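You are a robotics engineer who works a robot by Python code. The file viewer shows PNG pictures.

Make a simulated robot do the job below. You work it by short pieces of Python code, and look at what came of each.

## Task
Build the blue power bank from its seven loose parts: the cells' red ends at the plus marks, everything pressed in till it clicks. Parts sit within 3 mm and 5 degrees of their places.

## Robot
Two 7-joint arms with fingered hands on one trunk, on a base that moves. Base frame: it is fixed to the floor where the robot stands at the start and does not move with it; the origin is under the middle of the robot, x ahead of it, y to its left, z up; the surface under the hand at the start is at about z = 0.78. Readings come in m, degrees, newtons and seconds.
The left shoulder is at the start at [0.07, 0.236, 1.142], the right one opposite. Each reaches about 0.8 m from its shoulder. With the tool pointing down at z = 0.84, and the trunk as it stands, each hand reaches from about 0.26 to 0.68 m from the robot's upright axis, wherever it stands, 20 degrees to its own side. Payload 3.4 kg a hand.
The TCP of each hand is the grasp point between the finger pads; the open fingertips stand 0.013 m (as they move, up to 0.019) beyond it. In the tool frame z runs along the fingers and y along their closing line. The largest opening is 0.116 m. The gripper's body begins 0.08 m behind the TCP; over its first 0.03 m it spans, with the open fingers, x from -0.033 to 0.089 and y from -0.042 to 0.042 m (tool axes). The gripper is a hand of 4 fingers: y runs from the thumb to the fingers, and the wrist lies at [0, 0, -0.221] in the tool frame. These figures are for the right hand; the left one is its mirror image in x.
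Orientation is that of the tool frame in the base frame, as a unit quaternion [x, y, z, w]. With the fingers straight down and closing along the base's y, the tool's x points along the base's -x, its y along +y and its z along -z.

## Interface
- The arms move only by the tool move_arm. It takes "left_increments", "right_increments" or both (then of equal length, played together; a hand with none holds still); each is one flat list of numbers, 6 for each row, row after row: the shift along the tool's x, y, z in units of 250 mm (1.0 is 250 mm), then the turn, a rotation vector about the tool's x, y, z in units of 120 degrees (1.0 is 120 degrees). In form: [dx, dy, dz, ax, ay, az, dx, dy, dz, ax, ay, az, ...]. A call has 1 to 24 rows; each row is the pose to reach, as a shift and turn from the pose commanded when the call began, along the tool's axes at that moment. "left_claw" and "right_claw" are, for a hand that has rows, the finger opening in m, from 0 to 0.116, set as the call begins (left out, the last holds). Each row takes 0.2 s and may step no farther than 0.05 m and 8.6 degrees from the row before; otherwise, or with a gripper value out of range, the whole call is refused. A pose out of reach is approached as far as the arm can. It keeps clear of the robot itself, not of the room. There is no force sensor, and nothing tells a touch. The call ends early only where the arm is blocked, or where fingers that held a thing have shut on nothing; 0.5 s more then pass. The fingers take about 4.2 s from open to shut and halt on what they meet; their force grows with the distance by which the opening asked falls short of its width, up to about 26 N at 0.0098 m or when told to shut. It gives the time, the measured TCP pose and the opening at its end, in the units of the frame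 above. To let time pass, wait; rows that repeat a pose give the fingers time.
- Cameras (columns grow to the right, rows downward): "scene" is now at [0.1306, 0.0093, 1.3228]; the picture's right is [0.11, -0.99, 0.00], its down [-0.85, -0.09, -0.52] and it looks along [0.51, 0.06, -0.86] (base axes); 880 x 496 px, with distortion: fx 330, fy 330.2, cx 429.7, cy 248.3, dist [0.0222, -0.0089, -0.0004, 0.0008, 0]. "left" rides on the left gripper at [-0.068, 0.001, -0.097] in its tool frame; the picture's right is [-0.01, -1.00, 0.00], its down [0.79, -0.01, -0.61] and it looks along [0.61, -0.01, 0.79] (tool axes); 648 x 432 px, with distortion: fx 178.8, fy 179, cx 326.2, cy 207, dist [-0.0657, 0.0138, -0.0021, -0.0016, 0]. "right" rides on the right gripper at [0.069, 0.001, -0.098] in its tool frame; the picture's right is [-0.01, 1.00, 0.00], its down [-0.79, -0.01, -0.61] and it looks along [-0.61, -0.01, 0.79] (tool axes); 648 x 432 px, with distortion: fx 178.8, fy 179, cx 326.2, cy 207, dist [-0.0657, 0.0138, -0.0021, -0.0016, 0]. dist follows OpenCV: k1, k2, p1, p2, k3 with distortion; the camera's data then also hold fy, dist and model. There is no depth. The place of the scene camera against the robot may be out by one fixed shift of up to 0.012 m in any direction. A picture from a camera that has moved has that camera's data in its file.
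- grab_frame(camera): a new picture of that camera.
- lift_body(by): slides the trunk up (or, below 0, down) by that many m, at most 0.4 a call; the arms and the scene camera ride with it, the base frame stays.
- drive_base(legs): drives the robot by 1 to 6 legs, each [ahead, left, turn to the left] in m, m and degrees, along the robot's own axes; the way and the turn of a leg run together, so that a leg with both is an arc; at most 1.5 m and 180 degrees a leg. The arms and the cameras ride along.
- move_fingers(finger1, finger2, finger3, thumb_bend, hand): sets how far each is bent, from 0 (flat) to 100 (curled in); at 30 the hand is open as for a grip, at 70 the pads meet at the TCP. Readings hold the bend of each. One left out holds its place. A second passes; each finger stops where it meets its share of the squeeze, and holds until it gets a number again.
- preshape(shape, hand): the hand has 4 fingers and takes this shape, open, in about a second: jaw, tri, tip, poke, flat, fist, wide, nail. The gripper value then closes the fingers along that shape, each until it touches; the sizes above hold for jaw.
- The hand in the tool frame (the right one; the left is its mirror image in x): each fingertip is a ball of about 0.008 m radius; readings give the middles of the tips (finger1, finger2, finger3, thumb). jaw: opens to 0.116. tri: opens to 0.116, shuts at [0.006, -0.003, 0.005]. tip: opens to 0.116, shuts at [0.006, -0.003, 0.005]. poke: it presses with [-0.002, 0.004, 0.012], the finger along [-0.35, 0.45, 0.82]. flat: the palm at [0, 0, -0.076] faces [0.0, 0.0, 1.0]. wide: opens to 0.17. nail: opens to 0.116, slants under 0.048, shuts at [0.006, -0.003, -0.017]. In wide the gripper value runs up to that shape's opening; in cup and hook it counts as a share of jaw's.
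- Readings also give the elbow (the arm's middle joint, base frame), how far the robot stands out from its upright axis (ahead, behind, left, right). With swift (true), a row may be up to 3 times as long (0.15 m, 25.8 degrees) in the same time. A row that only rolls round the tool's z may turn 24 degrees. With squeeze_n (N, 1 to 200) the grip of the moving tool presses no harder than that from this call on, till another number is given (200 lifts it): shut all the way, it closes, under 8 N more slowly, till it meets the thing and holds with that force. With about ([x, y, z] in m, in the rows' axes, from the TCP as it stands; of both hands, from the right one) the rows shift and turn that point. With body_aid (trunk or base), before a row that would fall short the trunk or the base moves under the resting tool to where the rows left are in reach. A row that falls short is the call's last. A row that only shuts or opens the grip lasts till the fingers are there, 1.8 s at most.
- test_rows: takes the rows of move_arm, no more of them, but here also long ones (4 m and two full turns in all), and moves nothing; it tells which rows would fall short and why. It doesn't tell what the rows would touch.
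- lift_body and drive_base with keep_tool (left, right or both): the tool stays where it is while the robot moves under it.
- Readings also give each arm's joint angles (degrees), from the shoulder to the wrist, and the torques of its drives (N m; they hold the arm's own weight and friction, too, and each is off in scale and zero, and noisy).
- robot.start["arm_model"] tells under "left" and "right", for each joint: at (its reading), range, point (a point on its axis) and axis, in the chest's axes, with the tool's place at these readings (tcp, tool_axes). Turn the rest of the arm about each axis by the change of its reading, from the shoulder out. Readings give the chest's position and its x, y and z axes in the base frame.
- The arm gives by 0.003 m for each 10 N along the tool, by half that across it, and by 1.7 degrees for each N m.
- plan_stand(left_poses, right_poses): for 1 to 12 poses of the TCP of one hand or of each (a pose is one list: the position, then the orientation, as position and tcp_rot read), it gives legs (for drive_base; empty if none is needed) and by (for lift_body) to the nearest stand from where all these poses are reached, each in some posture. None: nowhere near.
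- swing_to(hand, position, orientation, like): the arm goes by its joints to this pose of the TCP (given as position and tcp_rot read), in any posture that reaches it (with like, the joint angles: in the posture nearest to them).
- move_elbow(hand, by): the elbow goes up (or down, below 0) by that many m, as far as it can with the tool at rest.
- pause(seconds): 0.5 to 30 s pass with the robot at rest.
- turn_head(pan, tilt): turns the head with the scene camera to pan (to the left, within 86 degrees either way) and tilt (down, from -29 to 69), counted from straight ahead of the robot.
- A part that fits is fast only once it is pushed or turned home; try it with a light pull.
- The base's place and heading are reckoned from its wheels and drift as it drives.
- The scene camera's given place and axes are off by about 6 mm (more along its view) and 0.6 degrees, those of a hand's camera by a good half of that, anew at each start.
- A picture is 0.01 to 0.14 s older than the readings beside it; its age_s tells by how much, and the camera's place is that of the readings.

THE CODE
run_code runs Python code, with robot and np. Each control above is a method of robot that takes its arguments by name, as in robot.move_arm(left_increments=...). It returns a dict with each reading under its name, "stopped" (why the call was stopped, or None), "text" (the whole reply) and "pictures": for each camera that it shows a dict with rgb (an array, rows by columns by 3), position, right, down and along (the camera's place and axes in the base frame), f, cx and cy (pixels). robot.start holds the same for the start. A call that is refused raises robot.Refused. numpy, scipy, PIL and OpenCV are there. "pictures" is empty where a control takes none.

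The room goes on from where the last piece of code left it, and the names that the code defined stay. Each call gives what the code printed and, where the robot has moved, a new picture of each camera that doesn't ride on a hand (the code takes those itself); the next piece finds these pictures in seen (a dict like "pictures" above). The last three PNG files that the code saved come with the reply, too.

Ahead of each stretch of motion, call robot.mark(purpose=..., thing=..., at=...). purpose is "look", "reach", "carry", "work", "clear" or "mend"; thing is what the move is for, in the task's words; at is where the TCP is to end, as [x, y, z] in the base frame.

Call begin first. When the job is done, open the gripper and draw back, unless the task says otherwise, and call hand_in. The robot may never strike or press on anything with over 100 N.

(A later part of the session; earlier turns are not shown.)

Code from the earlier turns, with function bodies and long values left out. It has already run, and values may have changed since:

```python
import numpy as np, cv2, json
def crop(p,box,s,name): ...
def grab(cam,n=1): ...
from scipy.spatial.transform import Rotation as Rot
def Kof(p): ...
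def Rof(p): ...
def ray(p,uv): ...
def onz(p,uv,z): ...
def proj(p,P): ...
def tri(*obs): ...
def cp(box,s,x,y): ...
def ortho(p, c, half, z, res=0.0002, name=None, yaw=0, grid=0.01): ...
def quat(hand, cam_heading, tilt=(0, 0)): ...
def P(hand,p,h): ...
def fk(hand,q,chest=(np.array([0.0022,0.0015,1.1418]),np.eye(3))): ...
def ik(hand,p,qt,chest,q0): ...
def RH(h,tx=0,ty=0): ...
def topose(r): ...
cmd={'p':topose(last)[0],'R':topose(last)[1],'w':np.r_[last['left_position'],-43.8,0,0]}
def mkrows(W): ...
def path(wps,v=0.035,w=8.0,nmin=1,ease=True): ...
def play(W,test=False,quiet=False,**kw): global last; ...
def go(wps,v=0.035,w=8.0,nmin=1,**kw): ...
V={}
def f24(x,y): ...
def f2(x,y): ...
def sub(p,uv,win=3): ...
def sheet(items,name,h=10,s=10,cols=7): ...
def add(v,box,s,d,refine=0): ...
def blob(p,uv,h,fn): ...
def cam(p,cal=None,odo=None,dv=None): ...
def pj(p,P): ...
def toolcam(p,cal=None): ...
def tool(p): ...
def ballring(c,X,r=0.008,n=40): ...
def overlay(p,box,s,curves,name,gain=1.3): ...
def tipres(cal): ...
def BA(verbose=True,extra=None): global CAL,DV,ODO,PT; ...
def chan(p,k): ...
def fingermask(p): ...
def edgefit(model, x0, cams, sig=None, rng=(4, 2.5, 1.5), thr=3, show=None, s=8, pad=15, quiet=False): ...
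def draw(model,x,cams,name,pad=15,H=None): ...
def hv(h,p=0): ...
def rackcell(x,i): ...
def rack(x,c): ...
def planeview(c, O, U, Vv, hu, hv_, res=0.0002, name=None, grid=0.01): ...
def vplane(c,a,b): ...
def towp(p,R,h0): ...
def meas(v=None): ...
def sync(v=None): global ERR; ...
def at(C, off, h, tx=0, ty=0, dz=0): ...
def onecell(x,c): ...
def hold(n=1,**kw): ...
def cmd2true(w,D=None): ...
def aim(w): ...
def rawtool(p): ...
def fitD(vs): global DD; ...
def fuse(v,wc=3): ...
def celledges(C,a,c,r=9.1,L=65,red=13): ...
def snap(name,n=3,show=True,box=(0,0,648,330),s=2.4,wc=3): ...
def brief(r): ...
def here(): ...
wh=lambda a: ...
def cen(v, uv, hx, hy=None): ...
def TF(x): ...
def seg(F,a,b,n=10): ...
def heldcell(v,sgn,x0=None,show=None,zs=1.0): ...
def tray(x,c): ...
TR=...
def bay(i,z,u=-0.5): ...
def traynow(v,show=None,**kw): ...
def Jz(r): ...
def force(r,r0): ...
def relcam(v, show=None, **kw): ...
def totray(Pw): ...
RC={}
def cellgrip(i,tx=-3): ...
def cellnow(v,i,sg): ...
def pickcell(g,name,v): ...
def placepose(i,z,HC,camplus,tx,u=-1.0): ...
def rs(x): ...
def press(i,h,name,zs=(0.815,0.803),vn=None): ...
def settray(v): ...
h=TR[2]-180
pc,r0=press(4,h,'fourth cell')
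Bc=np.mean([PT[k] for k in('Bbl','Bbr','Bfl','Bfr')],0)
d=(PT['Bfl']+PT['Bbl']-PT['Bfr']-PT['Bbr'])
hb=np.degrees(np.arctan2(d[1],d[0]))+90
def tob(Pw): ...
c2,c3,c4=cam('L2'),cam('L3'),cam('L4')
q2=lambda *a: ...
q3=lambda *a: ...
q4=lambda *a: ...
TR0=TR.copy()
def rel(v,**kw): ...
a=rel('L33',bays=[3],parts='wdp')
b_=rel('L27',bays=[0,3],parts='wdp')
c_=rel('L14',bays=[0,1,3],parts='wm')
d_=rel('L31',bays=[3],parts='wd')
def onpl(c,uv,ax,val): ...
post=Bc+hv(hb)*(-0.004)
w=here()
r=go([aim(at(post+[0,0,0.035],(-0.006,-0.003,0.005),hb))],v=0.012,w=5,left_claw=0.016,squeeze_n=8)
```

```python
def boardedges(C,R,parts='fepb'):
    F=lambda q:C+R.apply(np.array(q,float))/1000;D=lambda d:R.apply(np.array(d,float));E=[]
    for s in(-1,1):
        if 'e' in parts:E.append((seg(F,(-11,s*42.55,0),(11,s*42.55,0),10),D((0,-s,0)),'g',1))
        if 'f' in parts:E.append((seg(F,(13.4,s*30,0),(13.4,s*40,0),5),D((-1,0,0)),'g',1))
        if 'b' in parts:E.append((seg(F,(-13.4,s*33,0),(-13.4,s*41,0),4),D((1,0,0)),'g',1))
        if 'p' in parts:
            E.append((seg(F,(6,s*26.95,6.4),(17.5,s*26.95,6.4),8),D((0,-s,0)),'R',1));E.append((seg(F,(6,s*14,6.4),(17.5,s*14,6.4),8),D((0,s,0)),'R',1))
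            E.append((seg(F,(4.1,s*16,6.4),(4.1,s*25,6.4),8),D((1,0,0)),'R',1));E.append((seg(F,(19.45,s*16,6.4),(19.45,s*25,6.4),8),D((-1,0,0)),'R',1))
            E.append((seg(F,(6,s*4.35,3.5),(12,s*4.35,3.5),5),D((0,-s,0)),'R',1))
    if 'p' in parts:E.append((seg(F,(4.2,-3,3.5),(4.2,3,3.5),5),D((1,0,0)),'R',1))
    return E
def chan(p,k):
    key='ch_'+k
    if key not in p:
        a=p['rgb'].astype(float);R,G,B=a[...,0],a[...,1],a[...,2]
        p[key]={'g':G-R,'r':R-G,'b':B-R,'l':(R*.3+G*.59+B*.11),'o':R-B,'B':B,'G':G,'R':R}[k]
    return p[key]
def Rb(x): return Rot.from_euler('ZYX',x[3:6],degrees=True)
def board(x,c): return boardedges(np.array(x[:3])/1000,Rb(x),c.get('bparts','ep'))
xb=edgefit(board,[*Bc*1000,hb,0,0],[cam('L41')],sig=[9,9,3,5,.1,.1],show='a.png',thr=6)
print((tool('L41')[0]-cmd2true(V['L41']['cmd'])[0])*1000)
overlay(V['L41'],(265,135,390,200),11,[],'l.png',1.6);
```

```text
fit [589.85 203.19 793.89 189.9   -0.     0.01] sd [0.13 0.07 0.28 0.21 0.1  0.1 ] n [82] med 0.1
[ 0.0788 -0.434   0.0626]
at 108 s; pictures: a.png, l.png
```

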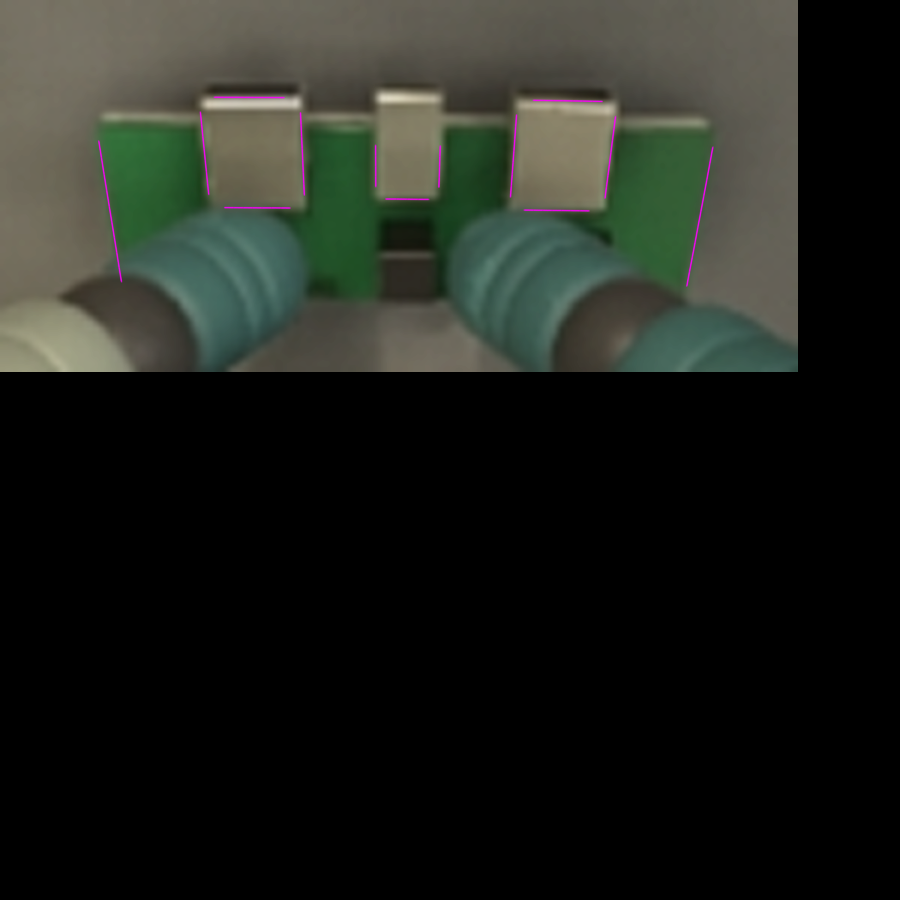

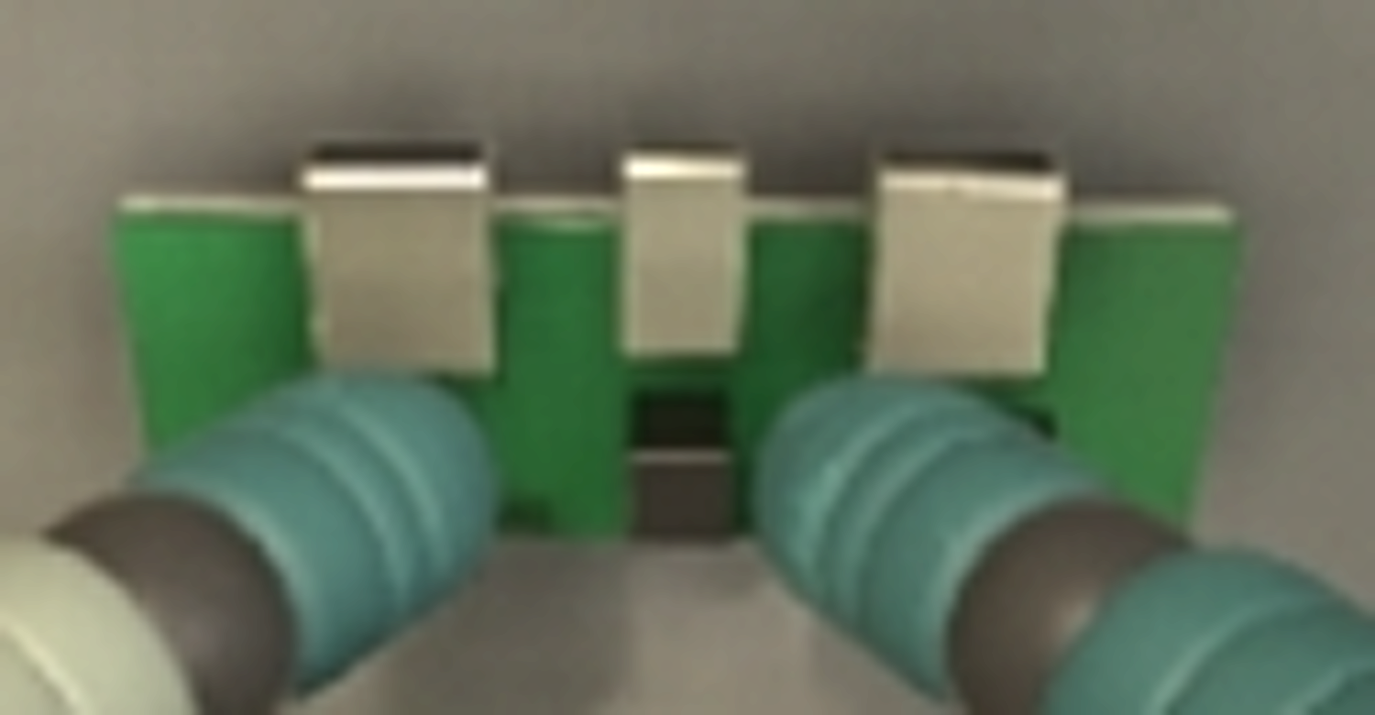

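```python
Bc=xb[:3]/1000;hb=xb[3];c=cam('L41');b=(265,135)
print(tob(onz(c,cp(b,11,680,392),Bc[2])),[tob(onz(c,cp(b,11,680,y),Bc[2]+0.011)) for y in (456,541)])
post=Bc+hv(hb)*(-0.0041)+[0,0.0004,0]
g=at(post+[0,0,0.0088],(-0.019,0,0.005),hb);print(g)
robot.mark(purpose='reach',thing='board',at=list(g[:3]))
last=r=robot.move_fingers(finger2=30,finger3=30,hand='left');print(r['left_fingertips'],r['left_bend'],r['left_width'])
r=go([aim(g+[-0.002,0,0.014,0,0,0]),aim(g+[0,0,0.006,0,0,0])],v=0.008,squeeze_n=16);print(r['left_fingertips'],r['left_bend'])
snap('L42',box=(220,110,430,260),s=7)
xb2=edgefit(board,xb,[cam('L42')],sig=[9,9,3,5,.1,.1],show='a.png',thr=6)
a,R=tool('L42');print('post in tool',R.inv().apply(xb2[:3]/1000+hv(xb2[3])*-0.0041-a))
```

```text
[-0.6 -0.1  0. ] [array([-0.5,  0. , 11. ]), array([-7.7, -0.1, 11. ])]
[  0.6126   0.2076   0.8077 189.9038   0.       0.    ]
[[-0.0188, 0.0155, 0.0047], [0.0186, 0.0351, 0.0074], [0.0193, -0.0352, 0.007], [-0.0184, -0.0164, 0.0043]] [65.0, 51.0, 50.0, 65.0] 0.0167
t 111.6 None [0.6123, 0.2057, 0.8139] err [-0.3 -1.9  0.2 -0.4  0.  -0.2] w 0.0167 j7 120.5 tq [6.98, 15.8, 3.19, -1.85, -0.06, 0.04, -0.07]
[[-0.0188, 0.0155, 0.0047], [0.02, 0.0632, 0.0047], [0.019, -0.0638, 0.0046], [-0.0184, -0.0164, 0.0043]] [65.0, 32.0, 31.0, 65.0]
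L42 aim [  0.6126   0.2076   0.8137 189.9038   0.       0.    ] cam [ 0.1 -1.   0.3 -0.2 -0.1 -0.2] read [-0.3 -1.9  0.2 -0.4  0.  -0.2]
fit [589.91 203.14 793.39 189.94  -0.01   0.01] sd [0.09 0.05 0.18 0.16 0.1  0.09] n [97] med 0.1
post in tool [-0.0189 -0.0001  0.0204]
at 112 s; pictures: scene, l.png, a.png
```

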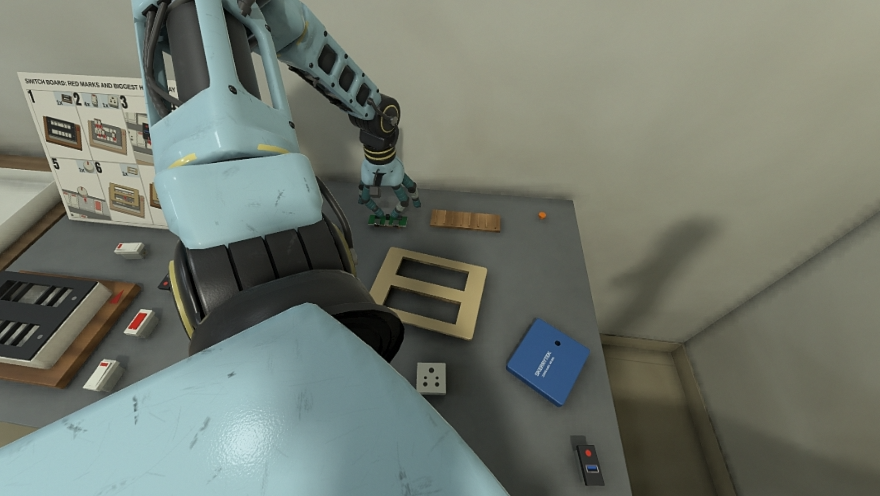

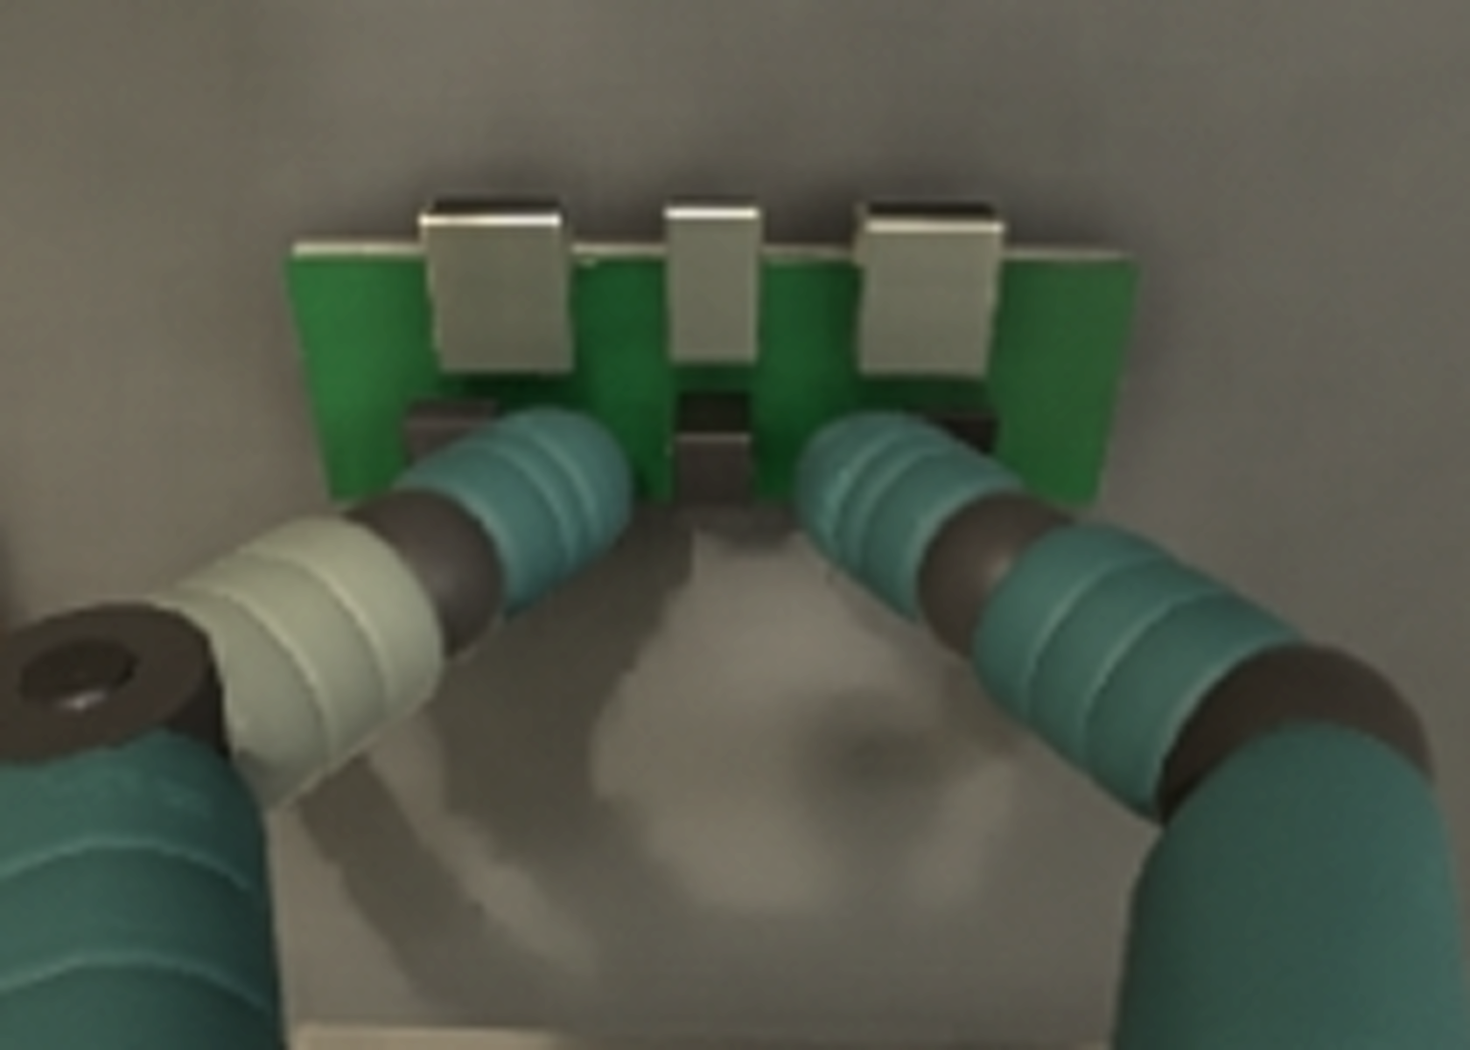

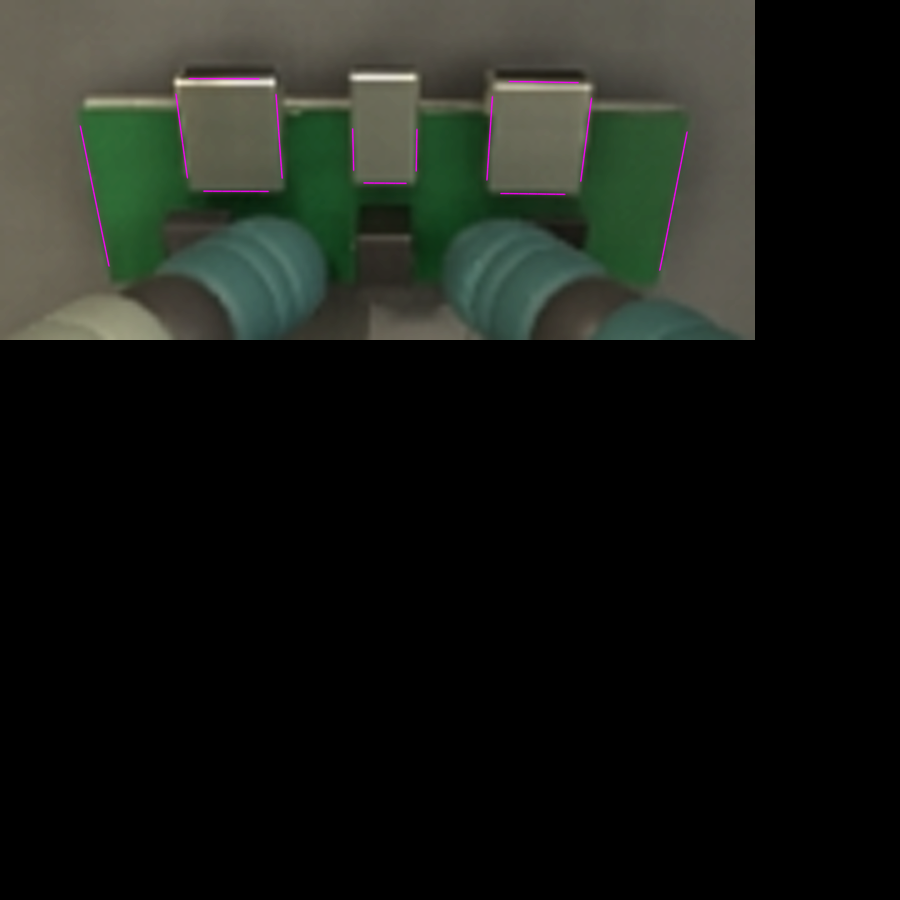

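```python
r0=last
r=go([cmd['w']-[0,0,0.0066,0,0,0]],v=0.004);print('F',force(r,r0))
last=r=robot.move_fingers(finger1=73,thumb_bend=73,hand='left');brief(r);print('F',force(r,r0),r['left_fingertips'],r['left_bend'])
snap('L43',box=(220,110,430,260),s=7,wc=1)
def heldboard(v,x0=None,show=None,parts='ep',sig=[5,5,3,5,8,5]):
    # board in the tool frame; angles count from the nominal hold
    R0=Rot.from_euler('y',180,degrees=True)
    m=lambda x,c:boardedges(np.array(x[:3])/1000,R0*Rb(x),parts)
    return edgefit(m,[-23,0,13.8,0,0,0] if x0 is None else x0,[toolcam(V[v])],sig=sig,thr=6,show=show)
HB=heldboard('L43',show='a.png')
```

```text
t 112.4 None [0.6123, 0.2061, 0.8091] err [-0.3 -1.5  2.  -0.3  0.  -0.2] w 0.0163 j7 120.8 tq [5.54, 13.2, 2.98, -1.42, 0.07, 0.07, -0.03]
F 6.3
t 113.3 None [0.6135, 0.2057, 0.8085] err [ 0.9 -1.9  1.4 -0.3  0.  -0.3] w 0.0059 j7 120.8 tq [6.09, 14.67, 1.88, -1.5, -0.26, 0.19, -0.08]
F 4.1 [[-0.0186, 0.0126, 0.003], [0.0182, 0.0662, 0.0042], [0.019, -0.0658, 0.0046], [-0.0179, -0.0096, 0.0043]] [67.0, 30.0, 30.0, 69.0]
L43 aim [  0.6126   0.2076   0.8071 189.9038   0.       0.    ] cam [ 1.8 -2.4  2.3 -0.3 -0.1 -0.3] read [ 0.9 -1.9  1.4 -0.3  0.  -0.3]
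fit [-23.23   1.45  15.33  -0.23  -0.45   0.22] sd [0.15 0.05 0.17 0.14 0.74 0.25] n [98] med 0.1
at 113 s; pictures: scene, l.png, a.png
```

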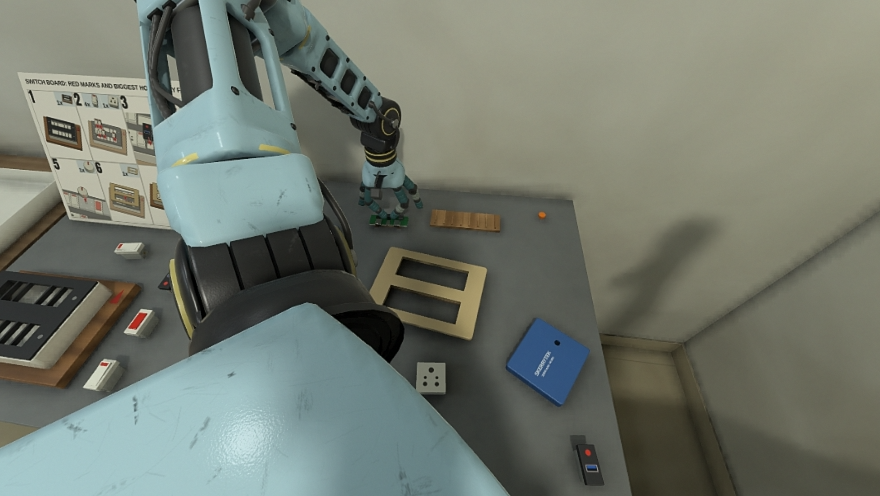

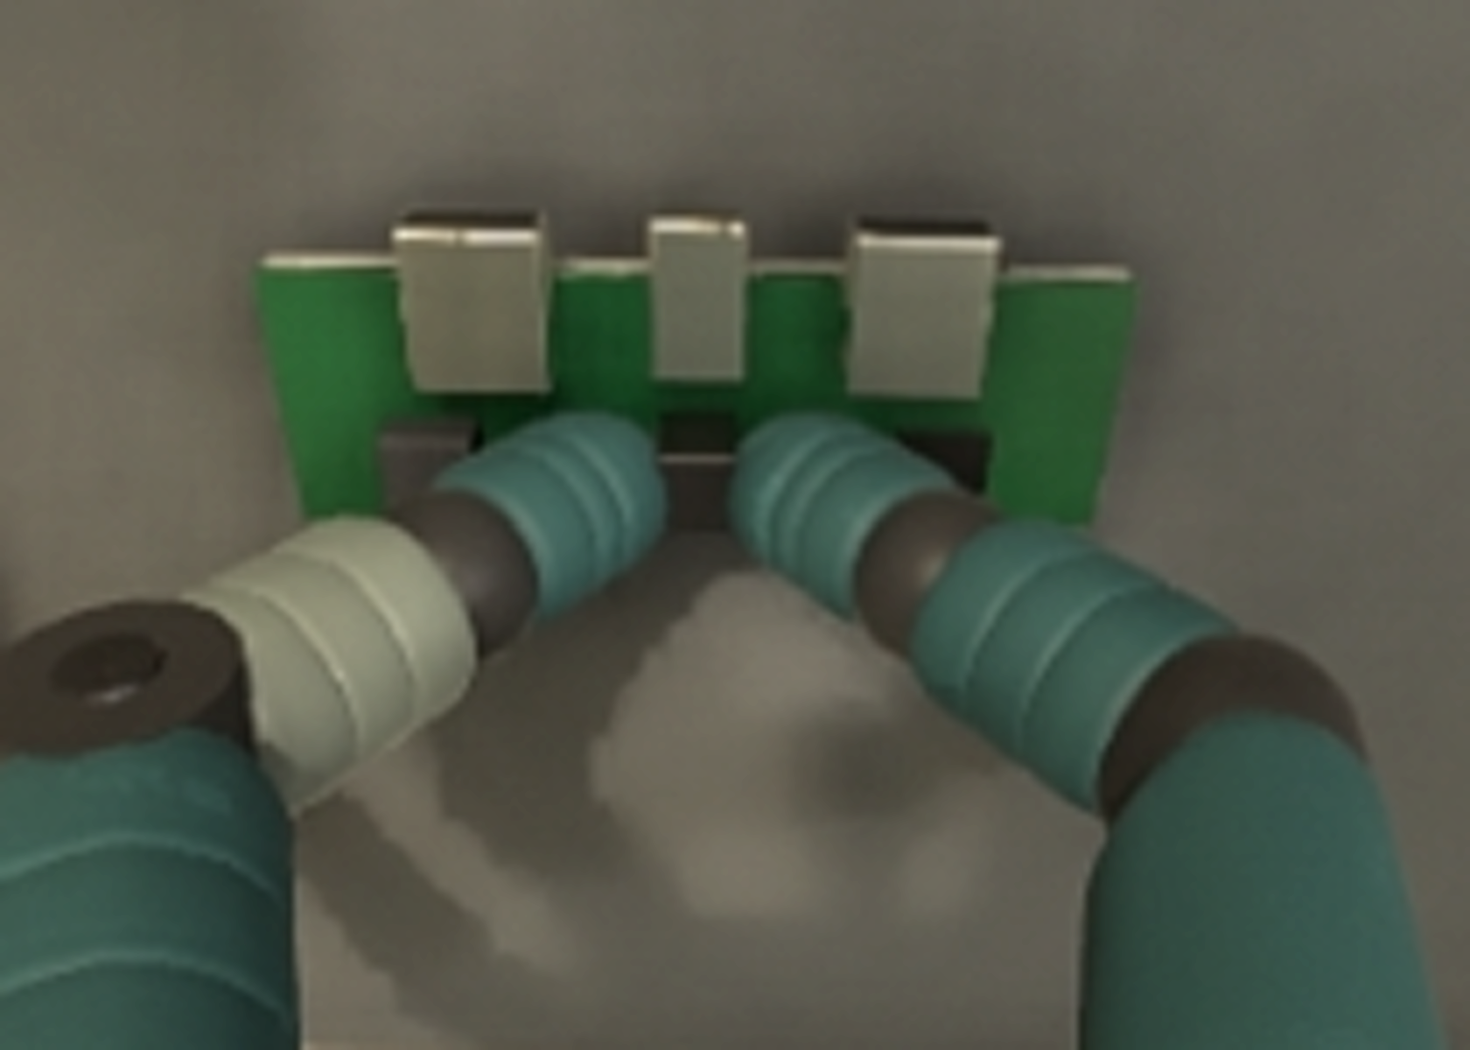

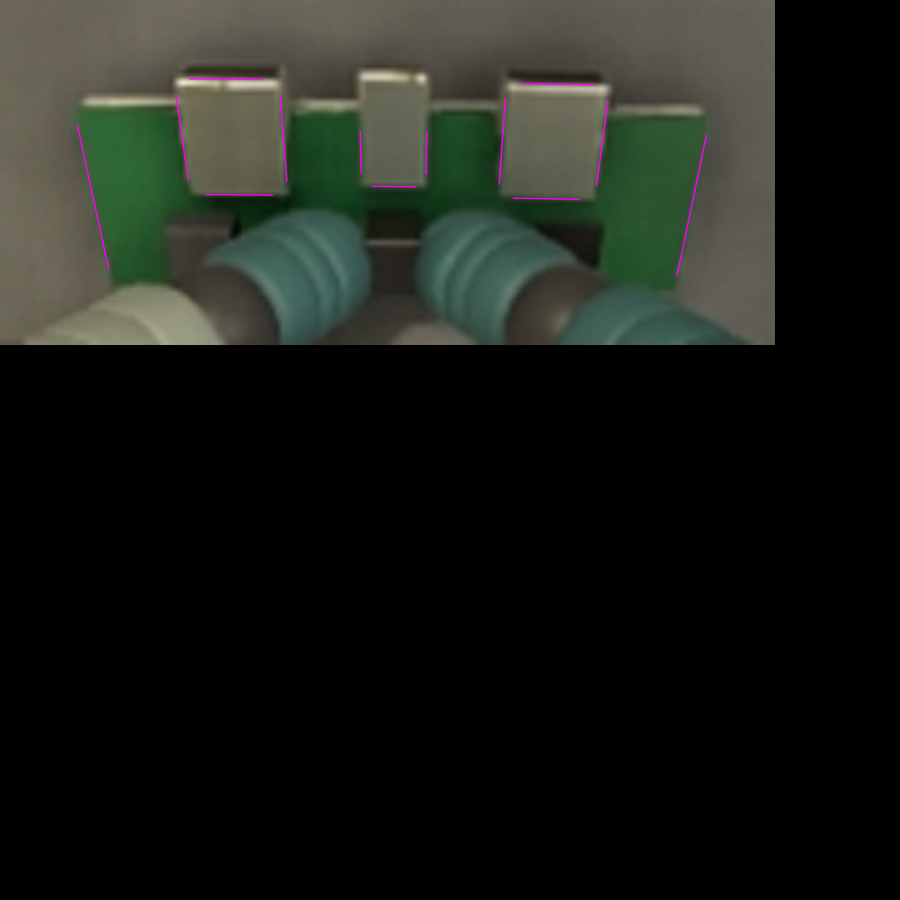

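```python
def boardpose(HB,z,du=0,dv=0):
    Rt=Rot.from_euler('y',180,degrees=True)*Rb(HB);Rw=Rot.from_euler('z',TR[2],degrees=True)*Rt.inv()
    return towp(TF(TR)[0]((50.2+du,dv,z))-Rw.apply(HB[:3]/1000),Rw,TR[2])
robot.mark(purpose='carry',thing='board',at=list(boardpose(HB,787)[:3]))
r=go([cmd['w']+[0,0,0.008,0,0,0]],v=0.004);print(r['left_fingertips'],r['left_bend'])
snap('L44',box=(220,110,430,260),s=7);HB=heldboard('L44',HB,show='a.png')
```

```text
t 114.7 None [0.6126, 0.2065, 0.8143] err [-0.  -1.1 -0.8 -0.4  0.  -0.2] w 0.0051 j7 120.4 tq [8.0, 16.78, 3.1, -1.66, -0.04, 0.04, 0.0]
[[-0.0186, 0.0126, 0.003], [0.0182, 0.0662, 0.0042], [0.019, -0.0658, 0.0046], [-0.0173, -0.0074, 0.006]] [67.0, 30.0, 30.0, 70.0]
L44 aim [  0.6126   0.2076   0.8151 189.9038   0.       0.    ] cam [ 0.5 -1.5 -0.1 -0.1 -0.  -0.2] read [-0.  -1.1 -0.8 -0.4  0.  -0.2]
fit [-22.88   2.62  16.74  -0.24   1.12   5.36] sd [0.17 0.05 0.19 0.17 0.87 0.27] n [98] med 0.11
at 115 s; pictures: scene, l.png, a.png
```

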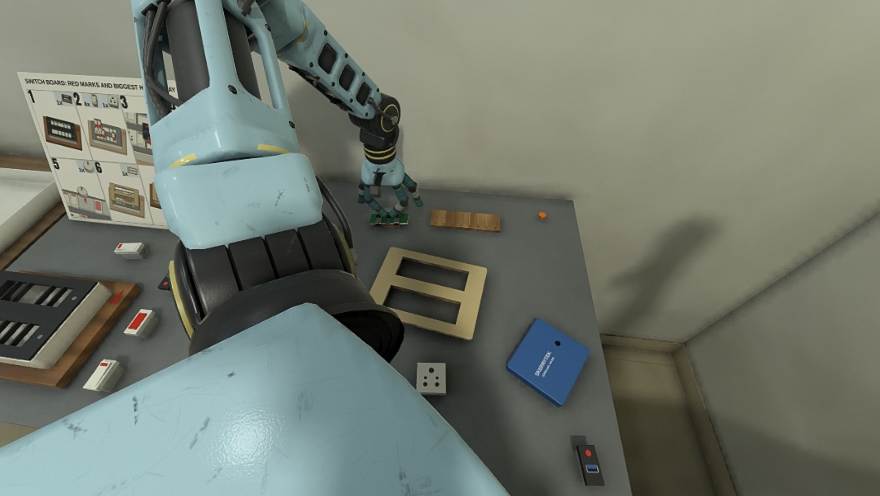

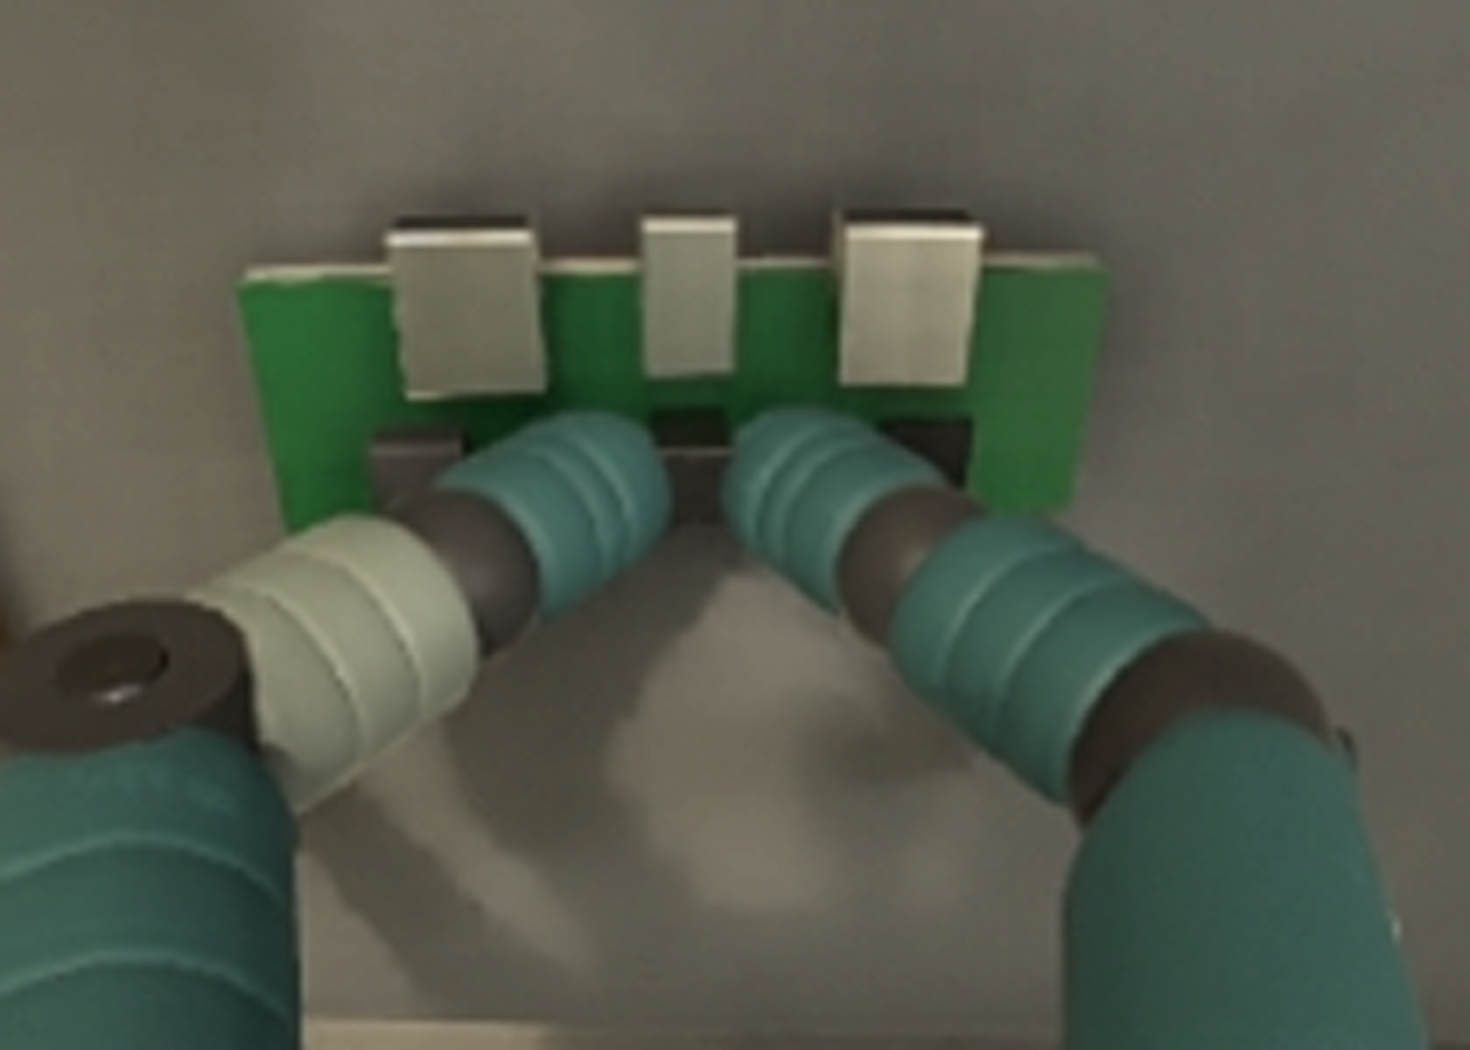

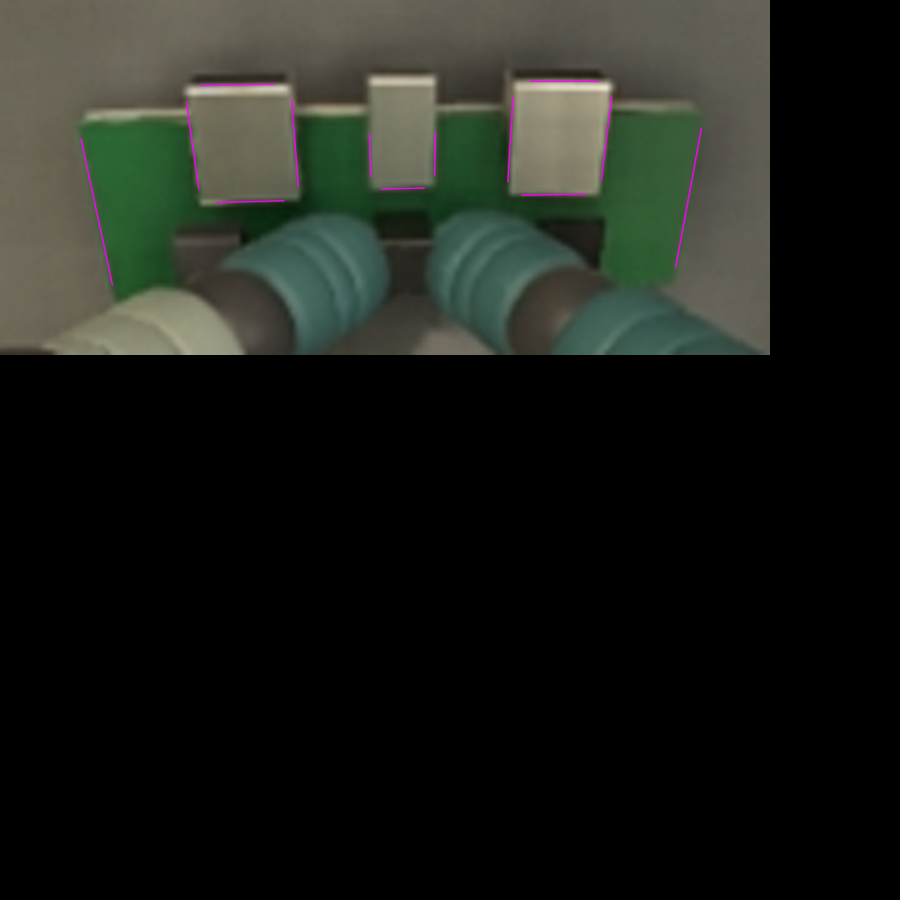

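```python
snap('L45',show=False);heldboard('L45',HB)
last=r=robot.pause(seconds=2.0);print(r['left_fingertips'],r['left_bend'],r['left_width'])
snap('L45',box=(220,110,430,260),s=7);HB=heldboard('L45',HB)
```

```text
L45 aim [  0.6126   0.2076   0.8151 189.9038   0.       0.    ] cam [ 0.5 -1.5 -0.1 -0.1 -0.  -0.2] read [-0.  -1.1 -0.8 -0.4  0.  -0.2]
fit [-22.82   2.61  16.69  -0.17   1.5    5.34] sd [0.17 0.05 0.18 0.17 0.88 0.27] n [99] med 0.11
[[-0.0186, 0.0126, 0.003], [0.0182, 0.0662, 0.0042], [0.019, -0.0658, 0.0046], [-0.0173, -0.0074, 0.006]] [67.0, 30.0, 30.0, 70.0] 0.005
L45 aim [  0.6126   0.2076   0.8151 189.9038   0.       0.    ] cam [ 0.5 -1.5 -0.1 -0.1 -0.  -0.2] read [-0.  -1.2 -0.8 -0.4  0.  -0.2]
fit [-22.8    2.66  16.81  -0.24   1.5    5.34] sd [0.17 0.05 0.19 0.17 0.92 0.28] n [98] med 0.11
at 117 s; pictures: scene, l.png
```

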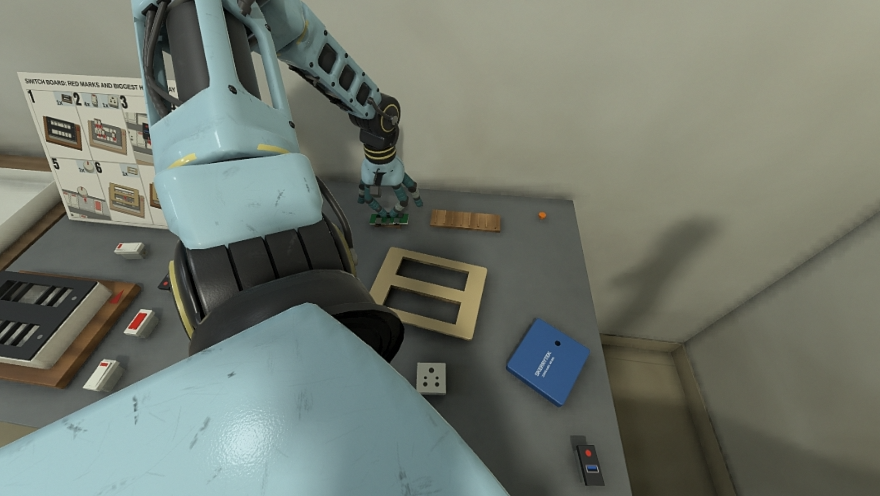

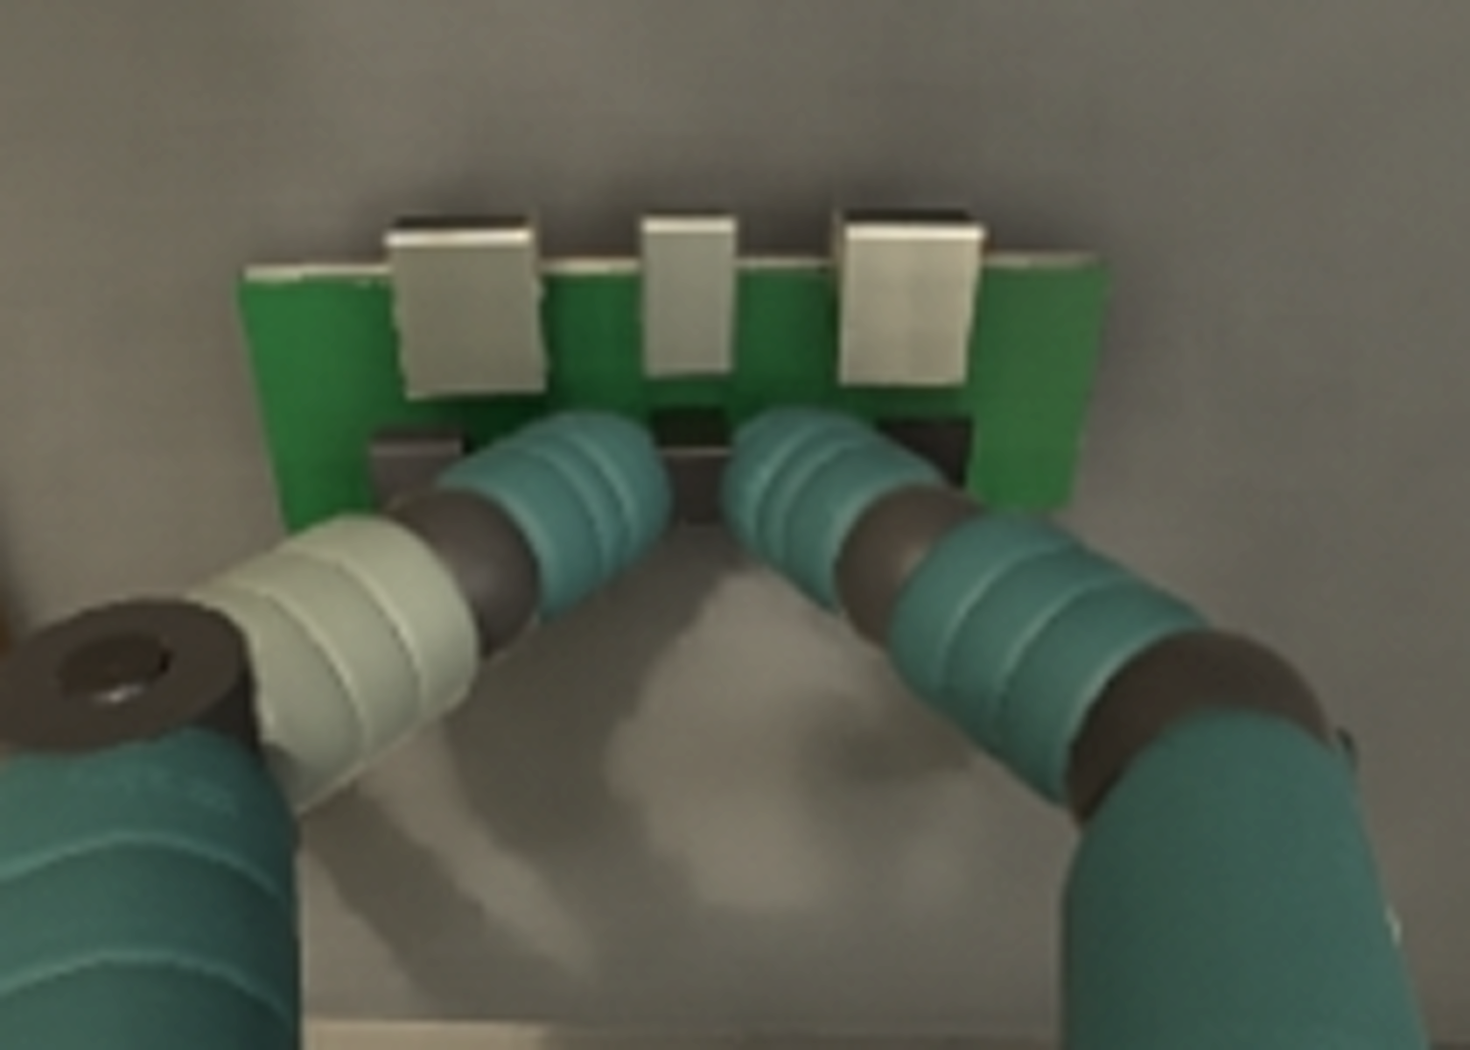

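```python
w=here();e=boardpose(HB,804);print(w,e)
mid=(w+e)/2;mid[2]=0.829
wps=[aim(w+[0,0.001,0.008,0,0.5,0]),aim(mid),aim(e+[0.001,-0.003,0.006,-1,0,0]),aim(e)]
r=go(wps,v=0.012,w=5);print(r['left_fingertips'])
snap('L46',box=(210,100,440,270),s=6);HB=heldboard('L46',HB,show='a.png')
RC['L46']=relcam('L46','r.png',bays=[],parts='wd')
```

```text
[  0.6126   0.2076   0.8151 189.9038   0.       0.    ] [  0.5148   0.3563   0.8204 252.9854   5.3501  -1.4746]
t 120.8 None [0.5154, 0.3561, 0.8195] err [ 0.6 -0.2 -0.9 -0.1  0.1 -0.1] w 0.005 j7 143.1 tq [1.33, 16.84, 1.2, -1.82, -0.06, 0.06, 0.02]
[[-0.0186, 0.0126, 0.003], [0.0182, 0.0662, 0.0042], [0.019, -0.0658, 0.0046], [-0.0173, -0.0074, 0.006]]
L46 aim [  0.5148   0.3563   0.8204 252.9854   5.3501  -1.4746] cam [ 0.1 -0.9  0.5 -0.1  0.1  0.1] read [ 0.6 -0.2 -0.9 -0.1  0.1 -0.1]
fit [-22.87   2.63  16.69  -0.26   0.73   5.47] sd [0.19 0.06 0.22 0.2  1.01 0.31] n [98] med 0.2
L46 tray seen shifted u,v,h,z [-1.78  0.38  0.07 -0.02]
at 121 s; pictures: scene, l.png, a.png, r.png
```

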